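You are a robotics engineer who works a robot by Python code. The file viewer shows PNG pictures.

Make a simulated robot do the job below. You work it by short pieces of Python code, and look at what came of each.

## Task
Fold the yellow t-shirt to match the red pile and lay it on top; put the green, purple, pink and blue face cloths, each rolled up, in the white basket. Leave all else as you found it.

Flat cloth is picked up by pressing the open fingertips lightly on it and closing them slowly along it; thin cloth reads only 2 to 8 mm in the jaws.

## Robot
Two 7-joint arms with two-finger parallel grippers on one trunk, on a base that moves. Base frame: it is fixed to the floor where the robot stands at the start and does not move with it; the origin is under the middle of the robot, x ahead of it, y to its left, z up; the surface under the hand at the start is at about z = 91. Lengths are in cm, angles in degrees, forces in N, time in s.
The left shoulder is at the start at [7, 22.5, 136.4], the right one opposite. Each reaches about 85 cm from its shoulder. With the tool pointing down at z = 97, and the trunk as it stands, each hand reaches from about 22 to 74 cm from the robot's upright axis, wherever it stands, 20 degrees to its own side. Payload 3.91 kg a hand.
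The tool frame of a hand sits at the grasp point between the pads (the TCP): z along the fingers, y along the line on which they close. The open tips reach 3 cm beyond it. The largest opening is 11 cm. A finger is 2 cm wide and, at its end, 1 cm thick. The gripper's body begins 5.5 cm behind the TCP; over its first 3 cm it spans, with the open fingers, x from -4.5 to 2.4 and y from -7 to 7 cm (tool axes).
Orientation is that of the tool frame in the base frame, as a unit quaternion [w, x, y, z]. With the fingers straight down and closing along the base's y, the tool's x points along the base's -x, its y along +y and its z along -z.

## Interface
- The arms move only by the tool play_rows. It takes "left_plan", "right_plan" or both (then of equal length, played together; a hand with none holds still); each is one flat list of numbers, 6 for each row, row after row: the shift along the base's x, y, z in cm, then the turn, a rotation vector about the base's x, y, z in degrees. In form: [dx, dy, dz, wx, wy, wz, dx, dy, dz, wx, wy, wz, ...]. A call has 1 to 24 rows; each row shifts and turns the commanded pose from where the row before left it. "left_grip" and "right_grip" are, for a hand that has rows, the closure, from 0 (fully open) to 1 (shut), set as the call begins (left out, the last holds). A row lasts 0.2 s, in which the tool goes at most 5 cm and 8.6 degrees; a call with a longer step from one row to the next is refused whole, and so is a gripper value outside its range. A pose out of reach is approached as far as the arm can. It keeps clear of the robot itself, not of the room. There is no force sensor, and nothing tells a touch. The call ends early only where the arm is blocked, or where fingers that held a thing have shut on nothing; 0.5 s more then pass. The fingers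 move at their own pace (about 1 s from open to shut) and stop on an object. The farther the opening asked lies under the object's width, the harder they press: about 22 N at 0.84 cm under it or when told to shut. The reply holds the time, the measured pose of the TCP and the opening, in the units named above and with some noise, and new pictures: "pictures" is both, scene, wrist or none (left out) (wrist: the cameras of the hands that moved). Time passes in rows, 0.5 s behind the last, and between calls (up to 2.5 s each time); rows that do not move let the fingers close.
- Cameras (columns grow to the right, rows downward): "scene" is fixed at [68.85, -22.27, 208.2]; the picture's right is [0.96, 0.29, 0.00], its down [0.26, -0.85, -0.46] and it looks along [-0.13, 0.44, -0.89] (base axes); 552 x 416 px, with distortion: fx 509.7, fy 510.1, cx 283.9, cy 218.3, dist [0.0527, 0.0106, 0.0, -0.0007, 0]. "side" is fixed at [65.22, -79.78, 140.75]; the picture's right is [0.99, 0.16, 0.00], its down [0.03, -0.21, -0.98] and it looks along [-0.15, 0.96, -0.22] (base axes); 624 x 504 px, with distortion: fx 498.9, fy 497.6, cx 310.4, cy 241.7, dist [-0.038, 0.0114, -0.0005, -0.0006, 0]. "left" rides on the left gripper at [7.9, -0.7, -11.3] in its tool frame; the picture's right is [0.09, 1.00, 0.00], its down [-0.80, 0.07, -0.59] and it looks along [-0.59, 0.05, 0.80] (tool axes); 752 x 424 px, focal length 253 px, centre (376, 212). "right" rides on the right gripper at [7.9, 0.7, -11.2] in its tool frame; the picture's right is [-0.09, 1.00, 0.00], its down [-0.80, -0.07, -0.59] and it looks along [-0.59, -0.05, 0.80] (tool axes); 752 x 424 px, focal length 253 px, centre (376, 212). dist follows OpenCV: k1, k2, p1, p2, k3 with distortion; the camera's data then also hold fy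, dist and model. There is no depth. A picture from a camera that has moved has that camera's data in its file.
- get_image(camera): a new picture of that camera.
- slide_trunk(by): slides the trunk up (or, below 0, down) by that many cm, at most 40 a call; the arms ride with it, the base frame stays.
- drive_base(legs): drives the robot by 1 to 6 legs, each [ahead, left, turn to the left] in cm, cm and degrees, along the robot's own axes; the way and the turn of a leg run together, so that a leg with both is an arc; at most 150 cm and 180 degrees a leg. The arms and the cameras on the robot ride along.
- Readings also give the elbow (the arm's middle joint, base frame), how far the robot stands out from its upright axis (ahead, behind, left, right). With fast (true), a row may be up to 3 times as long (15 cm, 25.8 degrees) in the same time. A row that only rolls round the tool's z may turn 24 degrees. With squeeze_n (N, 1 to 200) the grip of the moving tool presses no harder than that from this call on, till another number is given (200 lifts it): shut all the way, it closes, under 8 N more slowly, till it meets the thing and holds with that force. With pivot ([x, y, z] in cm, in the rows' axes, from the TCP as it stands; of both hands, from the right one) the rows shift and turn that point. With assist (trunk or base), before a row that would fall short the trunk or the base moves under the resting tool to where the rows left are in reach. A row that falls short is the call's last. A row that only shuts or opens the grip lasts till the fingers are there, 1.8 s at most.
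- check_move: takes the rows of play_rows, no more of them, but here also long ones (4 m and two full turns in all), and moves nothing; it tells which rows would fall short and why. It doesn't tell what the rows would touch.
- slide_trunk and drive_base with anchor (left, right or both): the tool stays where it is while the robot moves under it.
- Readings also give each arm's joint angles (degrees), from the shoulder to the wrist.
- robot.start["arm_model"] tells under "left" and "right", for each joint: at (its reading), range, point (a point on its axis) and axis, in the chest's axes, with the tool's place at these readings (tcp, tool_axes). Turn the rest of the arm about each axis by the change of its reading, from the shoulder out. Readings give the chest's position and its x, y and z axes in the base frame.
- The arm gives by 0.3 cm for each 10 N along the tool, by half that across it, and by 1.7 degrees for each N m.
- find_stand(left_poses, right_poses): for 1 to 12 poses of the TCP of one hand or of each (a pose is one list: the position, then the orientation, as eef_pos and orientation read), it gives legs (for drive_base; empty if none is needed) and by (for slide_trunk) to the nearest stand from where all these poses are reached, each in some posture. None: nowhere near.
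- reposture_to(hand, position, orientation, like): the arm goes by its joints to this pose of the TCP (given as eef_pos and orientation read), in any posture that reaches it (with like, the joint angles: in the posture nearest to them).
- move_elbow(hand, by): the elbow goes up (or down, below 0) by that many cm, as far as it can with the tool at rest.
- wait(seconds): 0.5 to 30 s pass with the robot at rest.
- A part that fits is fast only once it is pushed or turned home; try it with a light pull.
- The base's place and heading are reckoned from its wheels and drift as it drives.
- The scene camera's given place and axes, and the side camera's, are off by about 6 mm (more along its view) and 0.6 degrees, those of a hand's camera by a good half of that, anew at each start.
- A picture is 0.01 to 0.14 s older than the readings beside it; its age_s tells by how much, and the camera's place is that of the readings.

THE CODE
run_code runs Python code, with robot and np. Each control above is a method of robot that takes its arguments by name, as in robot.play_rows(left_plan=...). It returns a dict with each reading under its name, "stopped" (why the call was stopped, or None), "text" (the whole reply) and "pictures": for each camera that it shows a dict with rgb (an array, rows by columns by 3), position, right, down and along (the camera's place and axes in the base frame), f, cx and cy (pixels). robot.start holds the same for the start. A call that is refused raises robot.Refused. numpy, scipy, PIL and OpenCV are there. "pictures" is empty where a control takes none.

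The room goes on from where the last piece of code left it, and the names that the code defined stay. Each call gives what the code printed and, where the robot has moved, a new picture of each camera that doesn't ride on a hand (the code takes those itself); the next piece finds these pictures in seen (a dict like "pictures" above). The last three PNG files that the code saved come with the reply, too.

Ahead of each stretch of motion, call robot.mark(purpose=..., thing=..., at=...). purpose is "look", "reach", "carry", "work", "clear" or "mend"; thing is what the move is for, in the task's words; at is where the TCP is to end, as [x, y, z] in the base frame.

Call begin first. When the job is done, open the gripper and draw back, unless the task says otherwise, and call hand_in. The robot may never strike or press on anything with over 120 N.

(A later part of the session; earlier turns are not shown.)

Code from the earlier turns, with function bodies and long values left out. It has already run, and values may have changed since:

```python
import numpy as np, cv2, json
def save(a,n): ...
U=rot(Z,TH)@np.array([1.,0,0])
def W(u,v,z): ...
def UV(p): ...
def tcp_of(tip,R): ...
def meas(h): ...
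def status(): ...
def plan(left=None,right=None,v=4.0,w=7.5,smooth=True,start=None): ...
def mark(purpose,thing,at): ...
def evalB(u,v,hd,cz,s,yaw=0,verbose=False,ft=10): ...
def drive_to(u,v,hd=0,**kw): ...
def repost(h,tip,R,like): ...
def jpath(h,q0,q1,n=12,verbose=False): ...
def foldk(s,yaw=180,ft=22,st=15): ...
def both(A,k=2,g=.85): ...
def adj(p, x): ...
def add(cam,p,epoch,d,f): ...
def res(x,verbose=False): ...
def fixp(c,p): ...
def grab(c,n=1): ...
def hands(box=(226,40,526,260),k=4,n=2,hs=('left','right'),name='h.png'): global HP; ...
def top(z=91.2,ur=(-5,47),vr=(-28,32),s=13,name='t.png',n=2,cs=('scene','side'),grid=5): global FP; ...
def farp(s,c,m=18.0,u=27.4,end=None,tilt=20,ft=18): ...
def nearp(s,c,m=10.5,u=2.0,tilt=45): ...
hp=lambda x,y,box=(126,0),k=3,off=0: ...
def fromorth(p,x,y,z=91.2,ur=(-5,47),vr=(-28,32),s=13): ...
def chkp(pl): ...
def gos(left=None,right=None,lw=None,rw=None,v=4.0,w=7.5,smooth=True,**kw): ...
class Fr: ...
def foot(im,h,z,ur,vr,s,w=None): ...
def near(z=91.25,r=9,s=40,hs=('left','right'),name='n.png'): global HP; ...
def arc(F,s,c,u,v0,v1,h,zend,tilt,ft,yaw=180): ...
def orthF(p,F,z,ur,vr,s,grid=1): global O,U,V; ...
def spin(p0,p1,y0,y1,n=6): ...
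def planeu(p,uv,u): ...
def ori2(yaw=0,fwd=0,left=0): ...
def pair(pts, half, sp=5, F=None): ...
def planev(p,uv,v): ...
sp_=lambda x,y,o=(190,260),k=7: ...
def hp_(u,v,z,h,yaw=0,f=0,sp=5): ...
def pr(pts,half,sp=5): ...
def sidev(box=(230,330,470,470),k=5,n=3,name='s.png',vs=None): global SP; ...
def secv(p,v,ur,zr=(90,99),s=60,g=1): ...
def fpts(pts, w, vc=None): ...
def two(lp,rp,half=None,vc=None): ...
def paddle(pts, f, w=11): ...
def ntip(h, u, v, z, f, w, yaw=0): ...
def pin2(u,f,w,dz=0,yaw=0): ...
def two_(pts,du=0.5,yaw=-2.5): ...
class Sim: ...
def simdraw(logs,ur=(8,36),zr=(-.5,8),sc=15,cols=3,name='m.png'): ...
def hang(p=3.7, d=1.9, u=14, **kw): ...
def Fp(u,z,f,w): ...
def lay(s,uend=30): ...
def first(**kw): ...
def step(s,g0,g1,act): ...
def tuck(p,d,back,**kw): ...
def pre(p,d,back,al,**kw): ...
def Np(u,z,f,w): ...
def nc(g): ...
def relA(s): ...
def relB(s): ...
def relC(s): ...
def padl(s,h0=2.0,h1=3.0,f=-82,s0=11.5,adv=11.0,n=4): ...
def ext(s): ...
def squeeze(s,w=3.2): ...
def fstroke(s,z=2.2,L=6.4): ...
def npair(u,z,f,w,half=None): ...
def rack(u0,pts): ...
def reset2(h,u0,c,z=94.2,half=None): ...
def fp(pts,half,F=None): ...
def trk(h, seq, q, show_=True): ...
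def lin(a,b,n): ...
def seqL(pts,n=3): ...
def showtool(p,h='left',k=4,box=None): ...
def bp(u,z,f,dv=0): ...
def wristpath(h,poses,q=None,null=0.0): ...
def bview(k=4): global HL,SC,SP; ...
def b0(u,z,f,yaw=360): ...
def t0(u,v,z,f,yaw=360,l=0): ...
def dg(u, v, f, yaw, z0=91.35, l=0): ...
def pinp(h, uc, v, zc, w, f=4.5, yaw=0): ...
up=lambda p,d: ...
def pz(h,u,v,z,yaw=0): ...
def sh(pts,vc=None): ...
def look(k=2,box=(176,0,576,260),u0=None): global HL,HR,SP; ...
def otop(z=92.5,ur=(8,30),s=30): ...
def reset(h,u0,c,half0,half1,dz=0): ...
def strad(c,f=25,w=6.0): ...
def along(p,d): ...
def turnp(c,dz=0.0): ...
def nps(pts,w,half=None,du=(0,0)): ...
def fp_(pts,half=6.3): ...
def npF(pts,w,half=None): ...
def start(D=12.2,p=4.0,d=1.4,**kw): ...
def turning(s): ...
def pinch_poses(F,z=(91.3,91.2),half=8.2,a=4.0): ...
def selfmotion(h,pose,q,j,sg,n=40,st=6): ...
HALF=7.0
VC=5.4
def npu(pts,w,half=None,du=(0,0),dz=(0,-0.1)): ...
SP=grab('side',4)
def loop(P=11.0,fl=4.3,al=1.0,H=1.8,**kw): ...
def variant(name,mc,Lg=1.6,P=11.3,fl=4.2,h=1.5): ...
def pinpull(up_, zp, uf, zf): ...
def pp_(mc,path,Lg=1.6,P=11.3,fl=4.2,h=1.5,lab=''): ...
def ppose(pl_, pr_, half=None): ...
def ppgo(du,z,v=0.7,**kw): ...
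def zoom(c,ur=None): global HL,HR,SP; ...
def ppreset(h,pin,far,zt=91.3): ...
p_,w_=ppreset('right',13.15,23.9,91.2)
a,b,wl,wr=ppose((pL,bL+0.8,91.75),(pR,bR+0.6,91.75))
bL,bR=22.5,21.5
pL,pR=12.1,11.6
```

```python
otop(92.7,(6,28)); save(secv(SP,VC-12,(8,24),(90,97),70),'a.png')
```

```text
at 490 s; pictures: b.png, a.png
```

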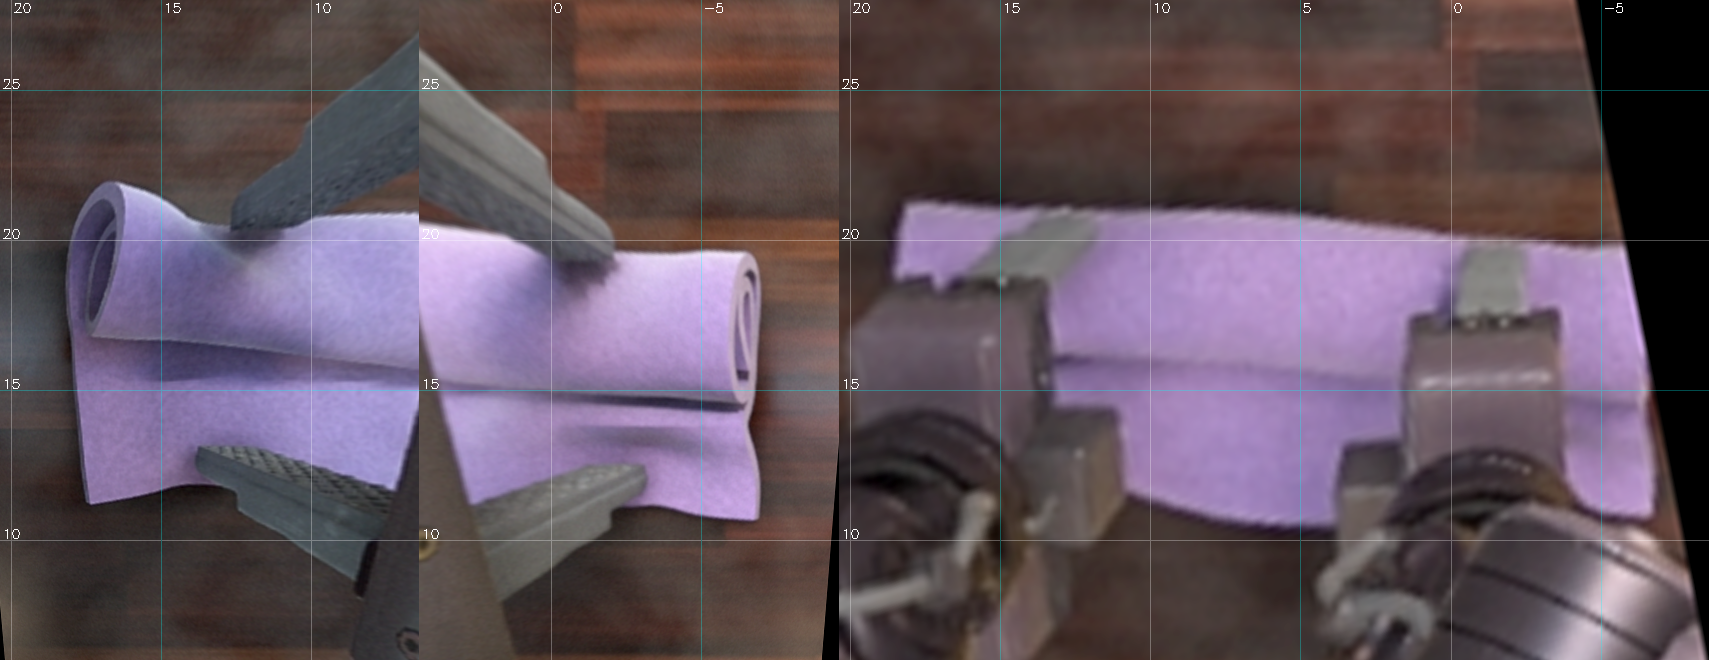

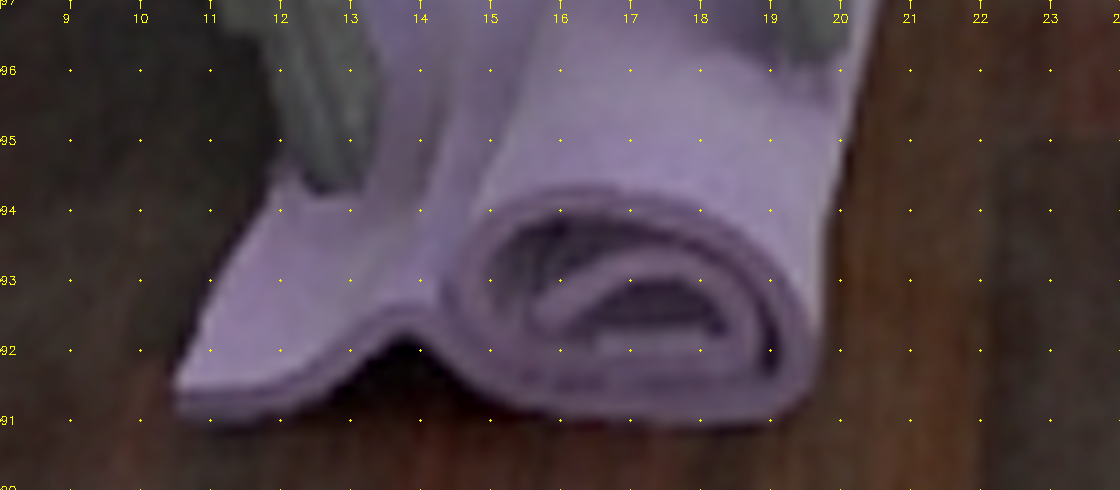

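```python
pL,pR=11.9,10.8
r=ppgo((-4.7,-4.9),(93.55,93.6),v=0.5)
status(); zoom(16.5); save(secv(SP,VC-12,(8,24),(90,97),70),'a.png')
```

```text
left tip uvz [15.27 12.43 92.71] w 5.2 err [-0.04  0.02  0.11] 0.5 q [69.5, 32.6, -96.8, 104.3, -62.3, -38.7, 63.9] elb [32.5, 34.0, 127.0]
right tip uvz [14.2  -1.62 92.74] w 5.24 err [ 0.02 -0.03  0.17] 0.5 q [65.3, 37.6, -93.4, 107.9, -59.7, -41.6, 55.9] elb [34.5, -42.2, 125.9]
t 491.7 chest [3.34, -4.55, 136.46] base [2.9, -4.81, 3.1]
at 492 s; pictures: scene, side, h.png, a.png
```

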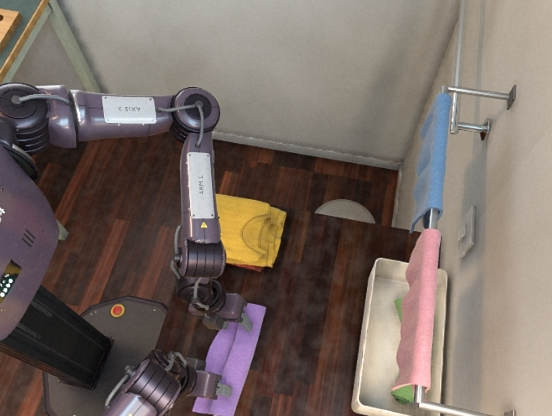

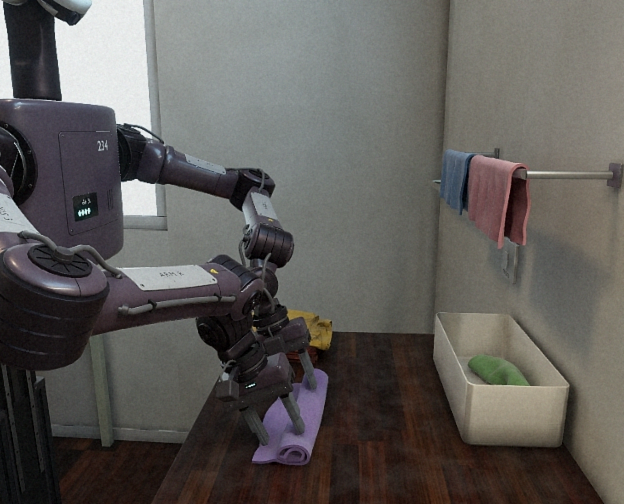

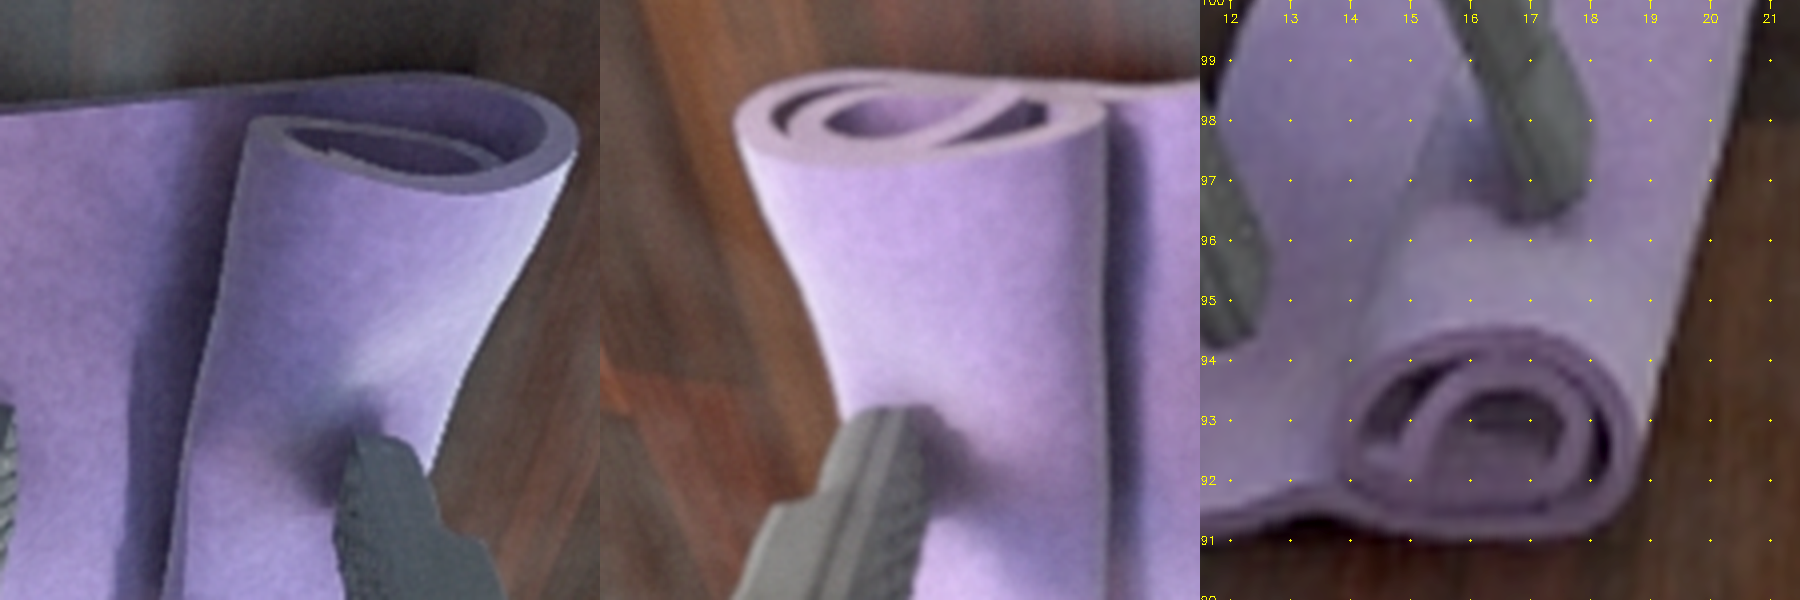

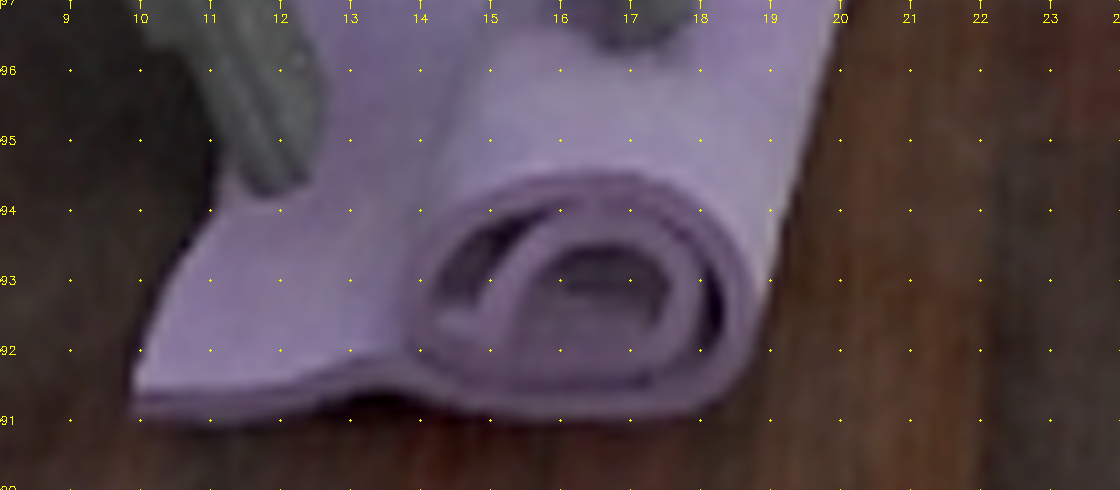

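```python
pL,pR=11.7,10.5
r=ppgo((-6.7,-6.6),(93.55,93.6),v=0.5)
status(); zoom(16); save(secv(SP,VC-12,(8,24),(90,97),70),'a.png'); otop(92.7,(6,28))
```

```text
left tip uvz [14.1  12.46 92.78] w 3.53 err [-0.1   0.04  0.11] 0.5 q [67.9, 34.4, -100.4, 110.3, -55.8, -50.9, 63.1] elb [31.6, 34.8, 126.4]
right tip uvz [13.09 -1.6  92.77] w 3.85 err [-0.06 -0.01  0.15] 0.4 q [63.8, 40.1, -96.6, 113.0, -52.1, -50.3, 52.9] elb [33.5, -43.3, 125.6]
t 493.1 chest [3.29, -4.56, 136.46] base [2.9, -4.81, 3.1]
at 493 s; pictures: scene, side, h.png, a.png, b.png
```

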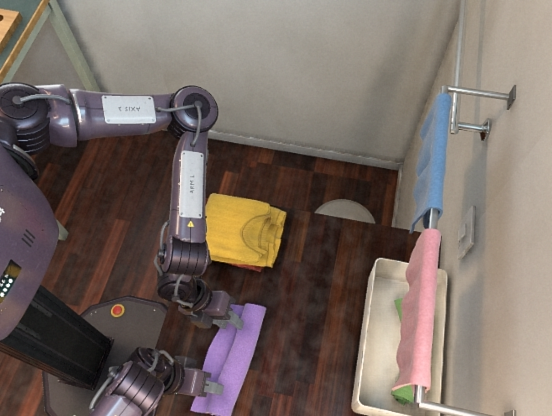

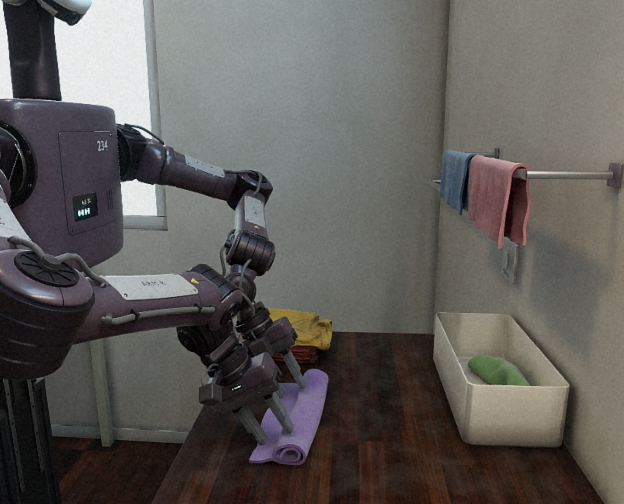

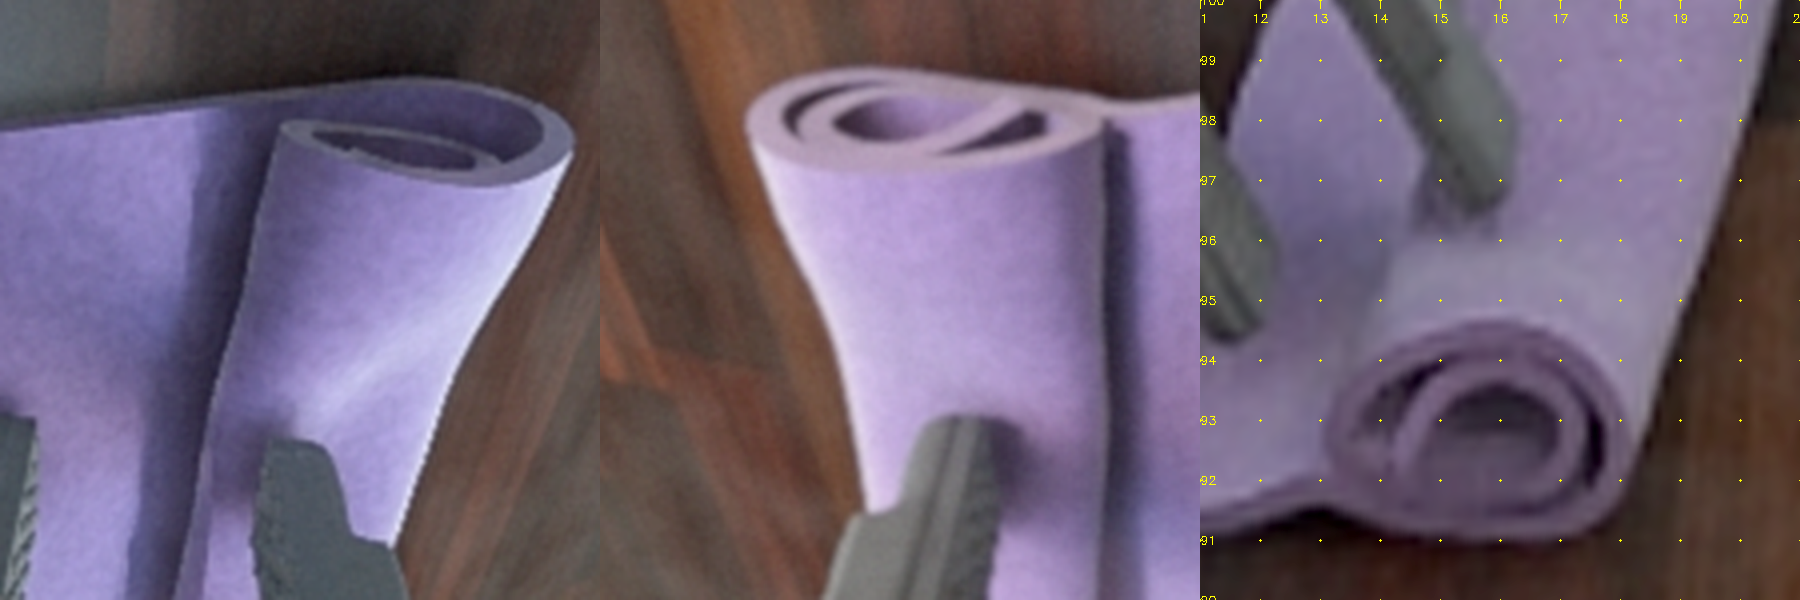

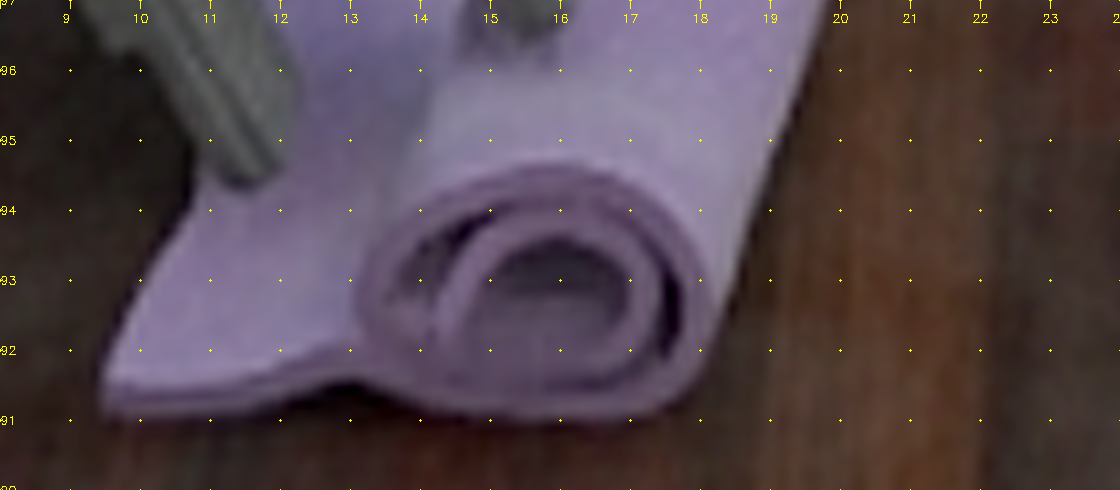

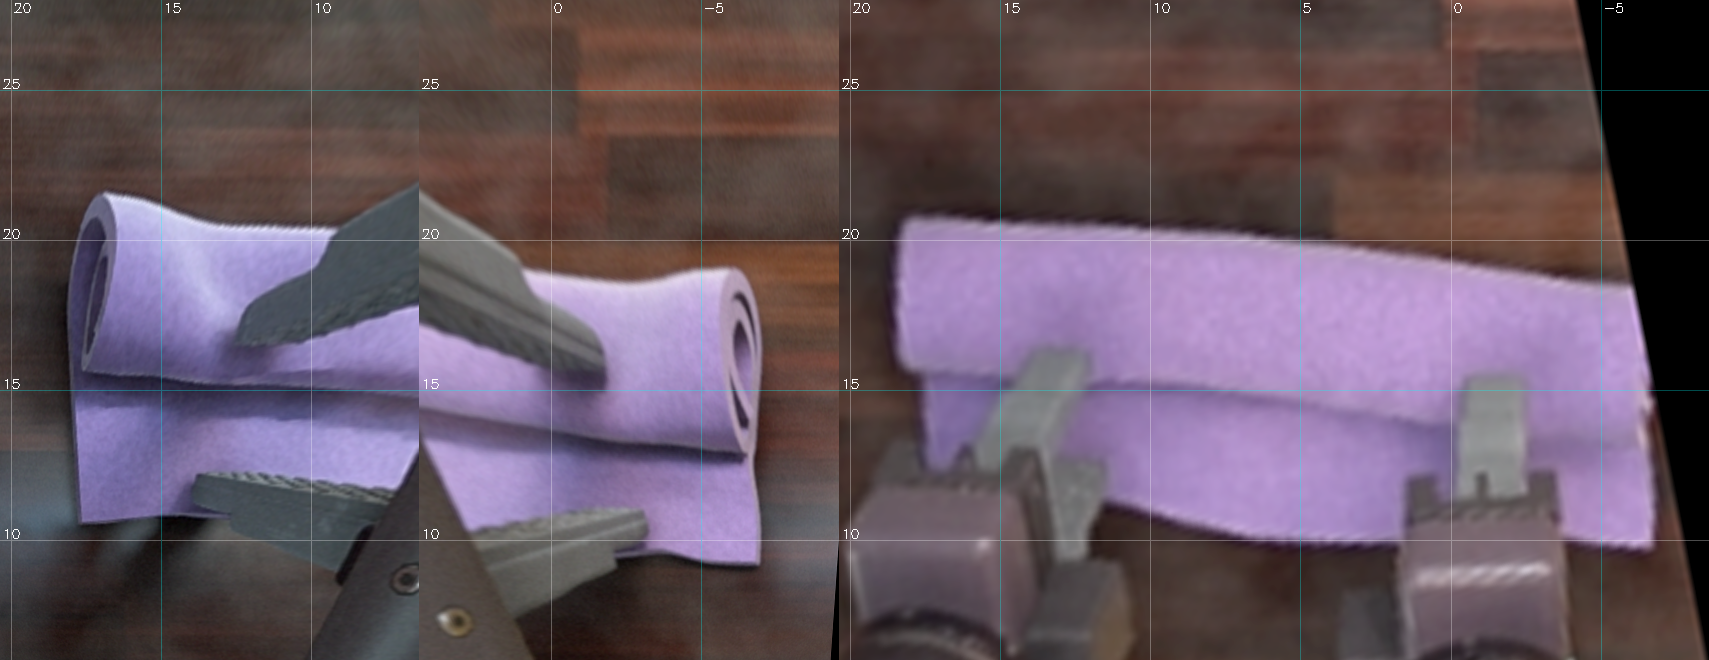

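```python
F=Fr(17.15,5.4,-7); HALF=6.8
for f_ in (26,23,20):
    s0=strad(0.45,f_,6.3)
    l,r_=fp_([(-2.8,95.6,-22),(-0.6,97.0,2),(0.6,96.4,f_-7),along(s0,1.8),s0,(0,92.0,f_)],HALF)
    print(f_,chkp(plan(l,r_,2.0,7.5)))
wristpath('left',l,null=.1); wristpath('right',r_,null=.1)
```

```text
26 True
23 True
20 True
[15.2 12.5 95.6] [ 72.  36. -95. 108. -63. -36.  57.] 0.0 J5 [  8.9  18.2 122.7] top 127.1 front 13.9 elb [  0.  45. 128.]
[17.4 12.2 97. ] [  86.   22. -103.   84.  -72.    2.   56.] 0.0 J5 [ 18.5  14.5 126.4] top 129.8 front 23.5 elb [  5.  38. 134.]
[18.6 12.1 96.4] [  90.   11. -114.   65.  -72.   22.   50.] 0.0 J5 [ 23.   12.2 125.1] top 129.0 front 28.2 elb [  6.  33. 135.]
[18.9 12.  94.3] [  87.    0. -124.   48.  -73.   38.   43.] 0.0 J5 [ 25.4  10.4 121.8] top 126.3 front 30.6 elb [  6.  27. 134.]
[18.3 12.1 92.6] [  85.    1. -124.   49.  -72.   36.   44.] 0.0 J5 [ 25.   10.6 120.2] top 124.6 front 30.1 elb [  6.  27. 133.]
[18.  12.2 92. ] [  85.    1. -123.   49.  -72.   35.   44.] 0.0 J5 [ 24.8  10.7 119.6] top 123.9 front 29.9 elb [  6.  28. 133.]
[13.5 -1.  95.6] [ 70.  33. -94. 109. -70. -41.  74.] 0.0 J5 [  7.2  -4.  122.8] top 127.3 front 12.3 elb [ -1. -31. 128.]
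[15.7 -1.3 97. ] [  85.   26. -102.   89.  -72.   -1.   68.] 0.0 J5 [ 16.5  -4.  126.4] top 130.0 front 21.6 elb [  2. -28. 133.]
[16.9 -1.4 96.4] [  89.   18. -111.   73.  -71.   19.   62.] 0.0 J5 [ 21.2  -3.4 125.2] top 128.8 front 26.4 elb [  4. -24. 135.]
[17.2 -1.5 94.3] [  87.   10. -118.   60.  -71.   31.   57.] 0.0 J5 [ 23.9  -2.6 122.2] top 126.2 front 29.1 elb [  4. -20. 134.]
[16.6 -1.4 92.6] [  85.   10. -118.   59.  -70.   29.   57.] 0.0 J5 [ 23.4  -2.7 120.5] top 124.5 front 28.6 elb [  4. -20. 133.]
[16.3 -1.4 92. ] [  84.   10. -117.   60.  -69.   28.   57.] 0.0 J5 [ 23.2  -2.7 120. ] top 123.8 front 28.4 elb [  4. -20. 133.]
at 493 s; pictures: scene, side
```

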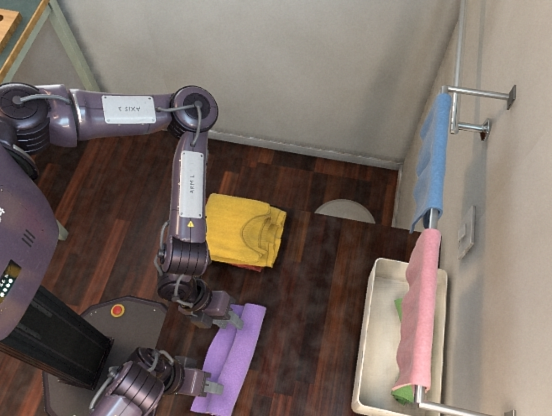

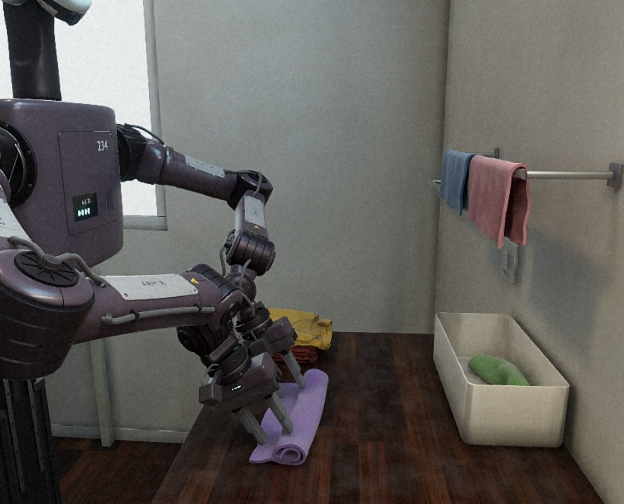

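```python
import inspect
status()
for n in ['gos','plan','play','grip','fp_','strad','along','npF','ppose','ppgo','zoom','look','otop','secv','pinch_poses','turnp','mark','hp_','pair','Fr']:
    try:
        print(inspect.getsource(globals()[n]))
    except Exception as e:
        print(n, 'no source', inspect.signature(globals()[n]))
```

```text
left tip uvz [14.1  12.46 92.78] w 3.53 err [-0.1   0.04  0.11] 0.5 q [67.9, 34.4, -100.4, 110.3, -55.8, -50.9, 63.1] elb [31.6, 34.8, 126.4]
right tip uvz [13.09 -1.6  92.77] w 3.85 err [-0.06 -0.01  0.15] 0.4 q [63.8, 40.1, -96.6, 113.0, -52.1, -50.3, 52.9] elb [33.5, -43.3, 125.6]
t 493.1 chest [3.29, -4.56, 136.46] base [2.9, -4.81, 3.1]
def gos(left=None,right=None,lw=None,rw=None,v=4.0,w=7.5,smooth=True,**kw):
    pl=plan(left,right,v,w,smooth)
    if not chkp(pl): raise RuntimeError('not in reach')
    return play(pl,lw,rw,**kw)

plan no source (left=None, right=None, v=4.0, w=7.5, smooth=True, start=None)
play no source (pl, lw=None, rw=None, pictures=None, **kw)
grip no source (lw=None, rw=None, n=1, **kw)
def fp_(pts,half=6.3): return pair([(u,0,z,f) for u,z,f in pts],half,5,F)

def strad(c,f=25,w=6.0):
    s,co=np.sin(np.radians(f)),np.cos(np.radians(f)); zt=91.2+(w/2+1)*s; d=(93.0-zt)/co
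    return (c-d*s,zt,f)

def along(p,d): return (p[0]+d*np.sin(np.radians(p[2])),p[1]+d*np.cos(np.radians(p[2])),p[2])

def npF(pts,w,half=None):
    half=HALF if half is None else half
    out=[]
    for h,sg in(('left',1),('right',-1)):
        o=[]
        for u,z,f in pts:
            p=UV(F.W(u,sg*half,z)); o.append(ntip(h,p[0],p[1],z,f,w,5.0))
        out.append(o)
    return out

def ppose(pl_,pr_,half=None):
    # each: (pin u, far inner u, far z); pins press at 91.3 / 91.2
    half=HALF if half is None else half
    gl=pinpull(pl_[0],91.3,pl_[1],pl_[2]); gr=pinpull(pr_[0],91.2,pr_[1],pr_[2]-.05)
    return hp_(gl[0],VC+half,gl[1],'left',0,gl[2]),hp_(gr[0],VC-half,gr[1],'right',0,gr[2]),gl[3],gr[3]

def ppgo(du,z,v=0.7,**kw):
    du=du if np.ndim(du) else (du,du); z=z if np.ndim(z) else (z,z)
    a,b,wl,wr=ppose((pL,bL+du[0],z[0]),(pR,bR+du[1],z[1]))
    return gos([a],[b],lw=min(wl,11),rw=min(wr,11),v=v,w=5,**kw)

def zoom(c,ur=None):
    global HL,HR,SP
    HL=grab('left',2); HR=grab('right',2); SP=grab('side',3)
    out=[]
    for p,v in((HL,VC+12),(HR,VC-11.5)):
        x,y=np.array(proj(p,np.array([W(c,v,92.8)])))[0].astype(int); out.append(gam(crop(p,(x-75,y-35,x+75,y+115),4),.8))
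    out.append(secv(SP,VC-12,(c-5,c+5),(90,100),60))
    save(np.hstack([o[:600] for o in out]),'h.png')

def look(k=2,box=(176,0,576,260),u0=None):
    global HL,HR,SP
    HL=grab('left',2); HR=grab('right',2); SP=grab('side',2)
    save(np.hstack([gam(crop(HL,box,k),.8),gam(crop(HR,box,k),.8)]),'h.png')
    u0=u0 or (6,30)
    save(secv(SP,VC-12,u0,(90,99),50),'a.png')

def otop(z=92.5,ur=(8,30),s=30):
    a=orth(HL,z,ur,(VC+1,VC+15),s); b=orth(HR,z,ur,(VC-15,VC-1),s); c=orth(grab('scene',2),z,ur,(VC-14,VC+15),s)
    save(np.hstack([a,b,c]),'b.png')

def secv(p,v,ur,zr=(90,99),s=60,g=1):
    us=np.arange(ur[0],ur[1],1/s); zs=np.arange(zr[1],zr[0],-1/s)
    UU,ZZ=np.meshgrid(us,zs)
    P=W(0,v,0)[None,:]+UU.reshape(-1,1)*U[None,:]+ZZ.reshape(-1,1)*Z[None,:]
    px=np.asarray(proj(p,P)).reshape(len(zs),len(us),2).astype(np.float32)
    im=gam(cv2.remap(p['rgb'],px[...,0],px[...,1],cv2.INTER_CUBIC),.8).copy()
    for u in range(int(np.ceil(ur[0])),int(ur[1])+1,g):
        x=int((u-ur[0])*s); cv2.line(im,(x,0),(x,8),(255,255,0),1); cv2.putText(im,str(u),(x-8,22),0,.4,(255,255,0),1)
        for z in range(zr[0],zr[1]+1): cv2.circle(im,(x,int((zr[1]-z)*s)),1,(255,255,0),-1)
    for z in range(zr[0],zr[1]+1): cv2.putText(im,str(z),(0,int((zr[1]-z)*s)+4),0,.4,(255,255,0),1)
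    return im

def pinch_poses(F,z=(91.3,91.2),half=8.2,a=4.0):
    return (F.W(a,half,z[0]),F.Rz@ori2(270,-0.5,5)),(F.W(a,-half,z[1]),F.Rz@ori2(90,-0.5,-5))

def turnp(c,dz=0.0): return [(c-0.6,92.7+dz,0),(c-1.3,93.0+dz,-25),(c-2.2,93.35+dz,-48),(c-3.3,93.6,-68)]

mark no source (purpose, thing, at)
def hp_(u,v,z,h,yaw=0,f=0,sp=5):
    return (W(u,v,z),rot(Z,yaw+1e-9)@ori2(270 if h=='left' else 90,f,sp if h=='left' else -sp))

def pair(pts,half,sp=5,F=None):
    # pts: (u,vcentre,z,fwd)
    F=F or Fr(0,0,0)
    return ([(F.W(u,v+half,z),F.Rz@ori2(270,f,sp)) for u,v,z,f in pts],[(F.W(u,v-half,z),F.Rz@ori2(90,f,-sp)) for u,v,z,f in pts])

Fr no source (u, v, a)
at 493 s; pictures: none, as the robot has not moved
```

```python
VC=5.4
look(u0=(6,26)); otop(); zoom(17.2)
S=grab('scene',2); save(S['rgb'],'s.png')
```

```text
at 493 s; pictures: b.png, h.png, s.png
```

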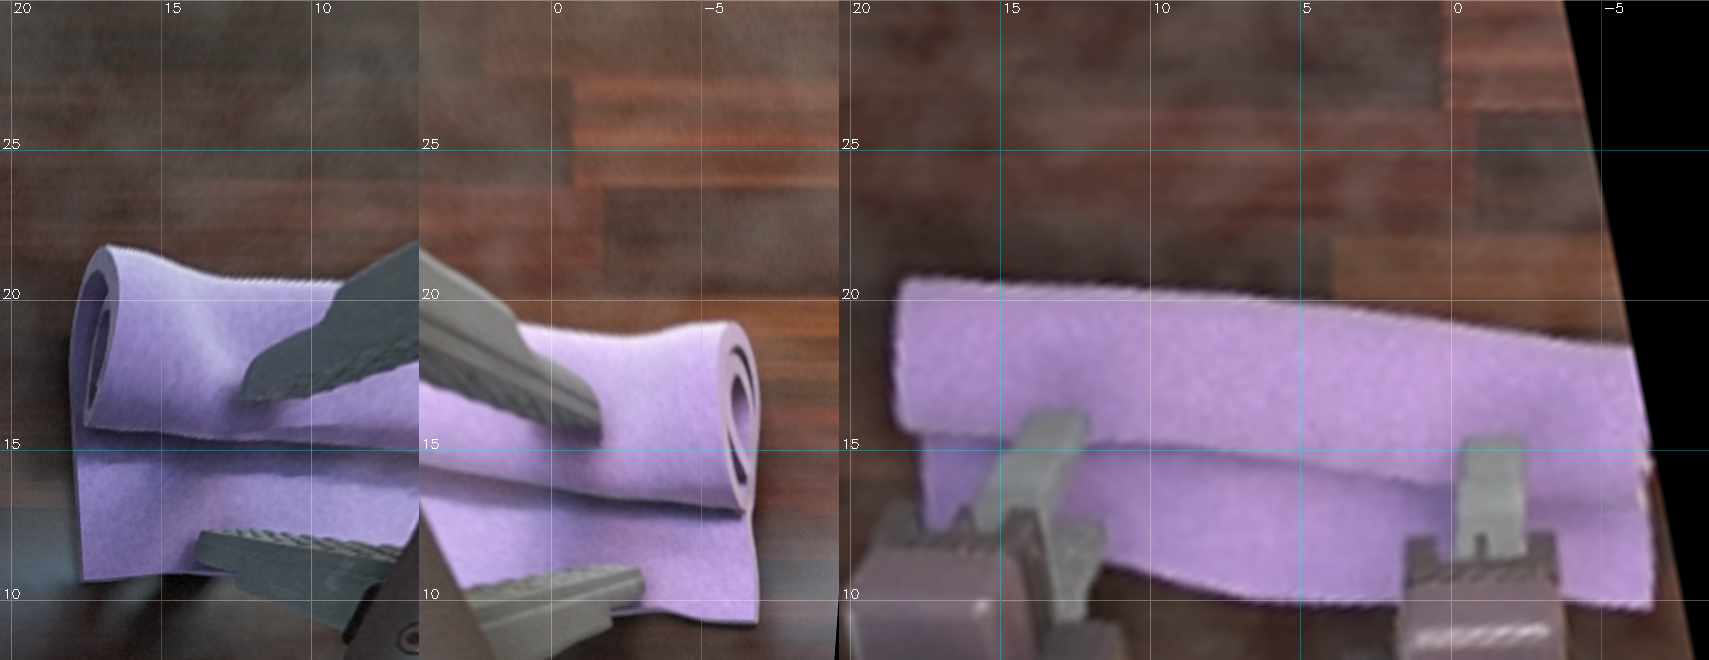

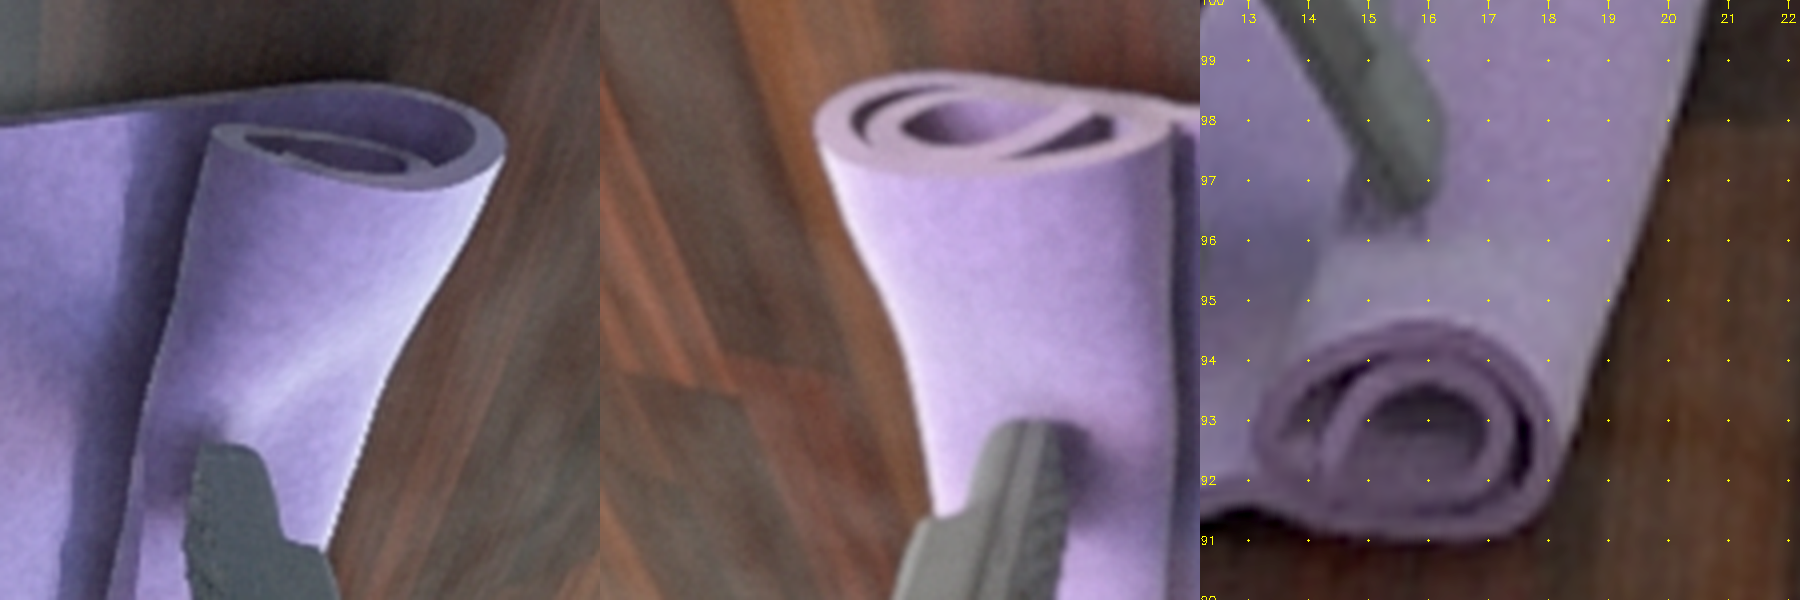

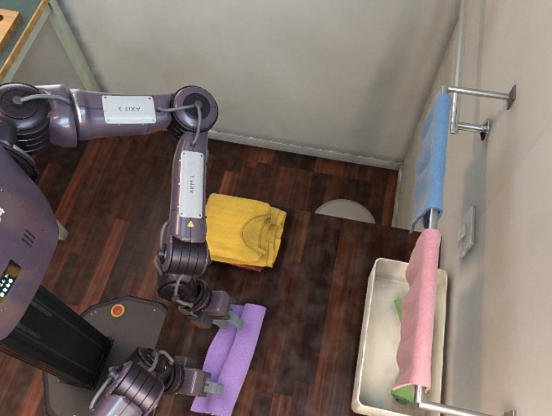

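```python
F=Fr(17.1,5.4,-7); HALF=6.8; VC=5.4
s0=strad(0.45,26,6.3)
l,r_=fp_([(-3.9,94.9,-27)],HALF)
l2,r2=fp_([(-2.4,96.6,-14),(-0.6,97.0,4),(0.6,96.4,19),along(s0,1.8),s0],HALF)
mark('reach','purple face cloth',tcp_of(l2[-1]) if False else l2[-1][0])
gos(left=l,v=2.0,w=5)
gos(left=l2,lw=6.3,v=1.6,w=7.5)
status(); look(u0=(6,26)); otop(); zoom(17.2)
```

```text
left tip uvz [18.61 11.93 92.98] w 6.26 err [ 0.24 -0.15 -0.05] 0.2 q [82.1, -11.0, -138.3, 29.5, -77.5, 55.5, 34.6] elb [37.7, 12.7, 131.0]
right tip uvz [13.12 -1.69 92.76] w 3.85 err [-0.02 -0.1   0.14] 0.3 q [63.6, 40.2, -96.4, 113.1, -52.2, -50.4, 52.9] elb [33.5, -43.4, 125.5]
t 496.6 chest [3.42, -4.66, 136.46] base [2.9, -4.81, 3.1]
at 497 s; pictures: scene, side, a.png, b.png, h.png
```

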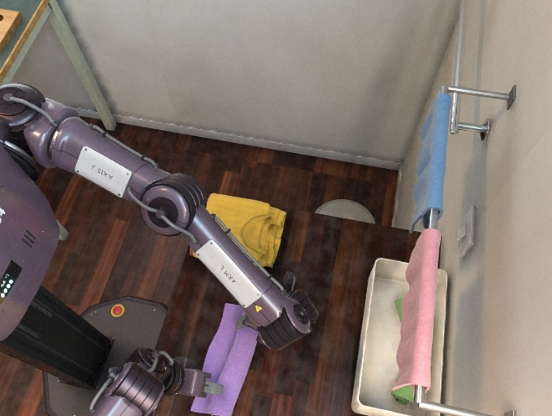

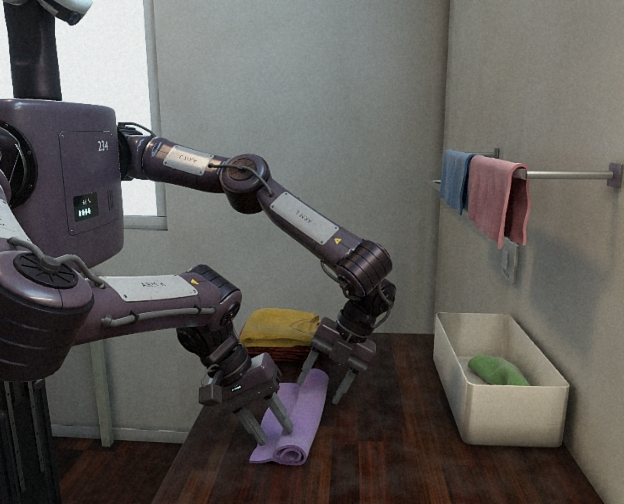

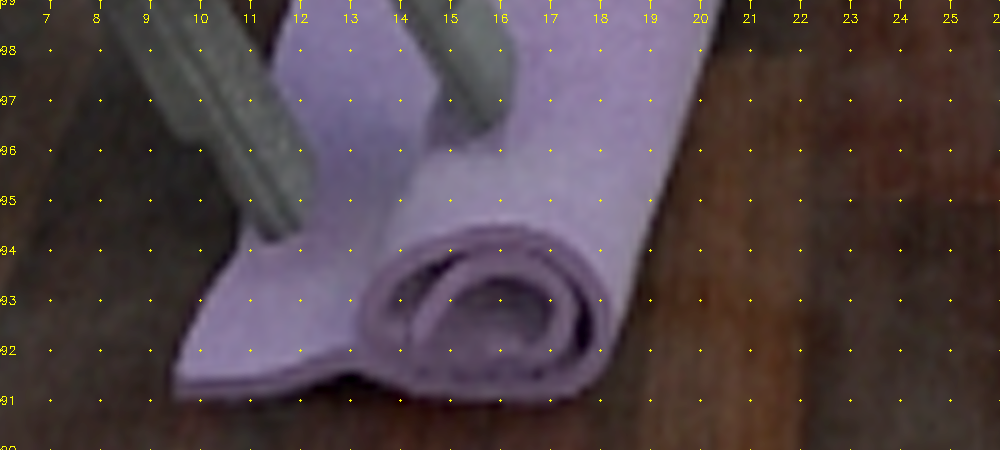

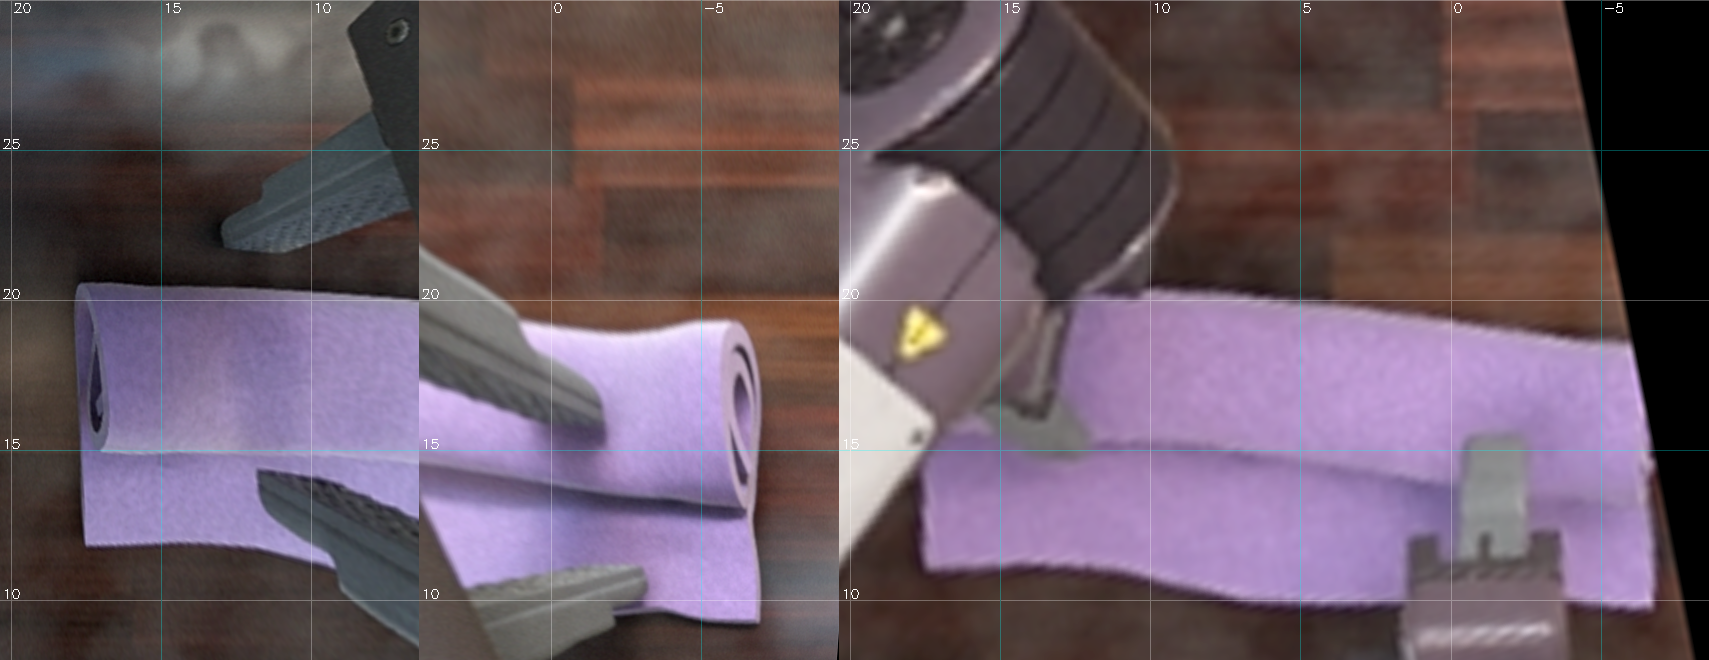

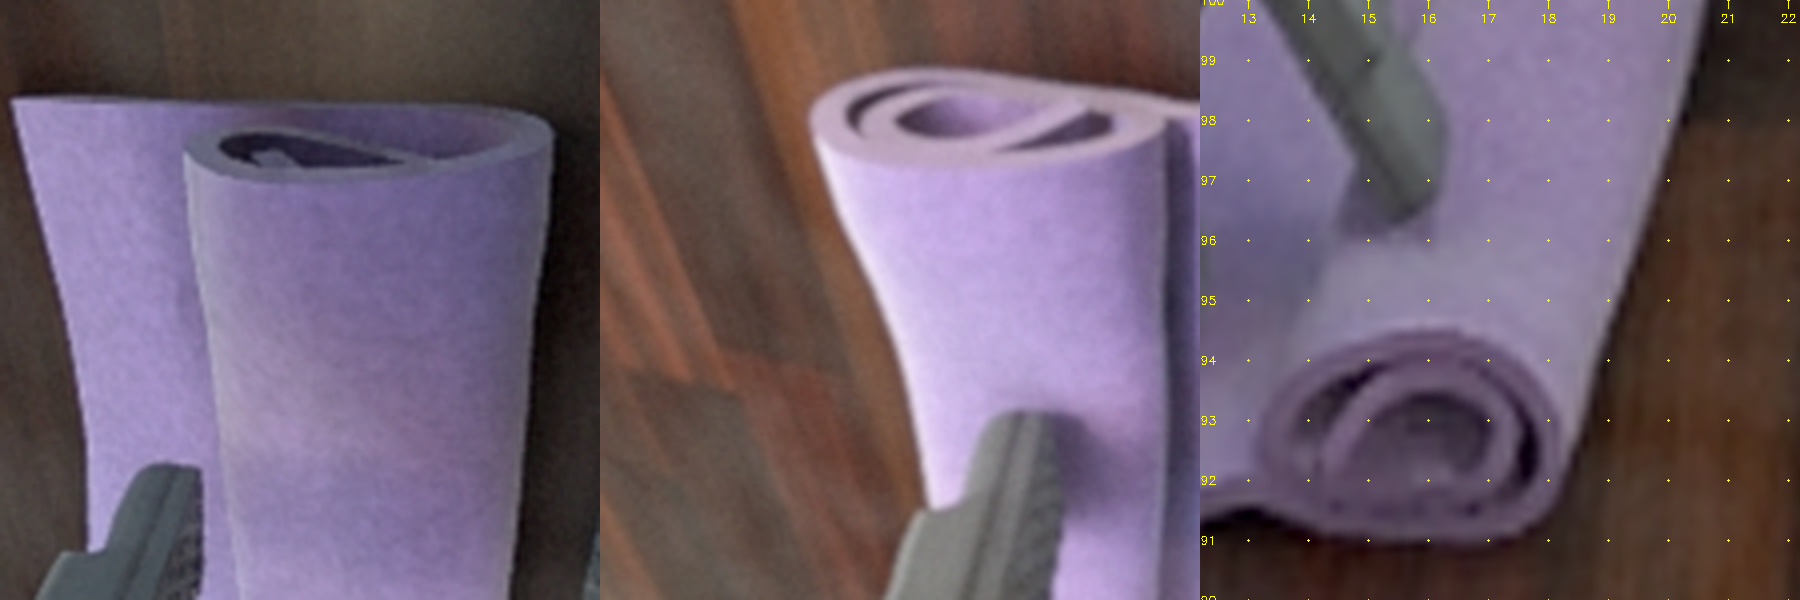

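```python
mark('reach','purple face cloth',r2[-1][0])
lx,rx=fp_([(-3.3,94.9,-27)],HALF)
gos(right=rx,v=2.0,w=5)
gos(right=r2,rw=6.3,v=1.6,w=7.5)
status(); look(u0=(6,26)); otop(); zoom(17.2)
```

```text
left tip uvz [18.67 11.95 92.97] w 6.26 err [ 0.3  -0.12 -0.06] 0.1 q [82.1, -11.0, -137.9, 29.4, -77.9, 55.1, 34.3] elb [37.7, 12.7, 131.0]
right tip uvz [16.92 -1.42 93.06] w 6.28 err [ 0.18 -0.    0.04] 0.4 q [83.8, 5.1, -119.0, 48.7, -75.9, 37.2, 49.8] elb [40.71, -26.1, 132.3]
t 500.1 chest [3.55, -4.61, 136.5] base [2.9, -4.81, 3.1]
at 500 s; pictures: scene, side, a.png, b.png, h.png
```

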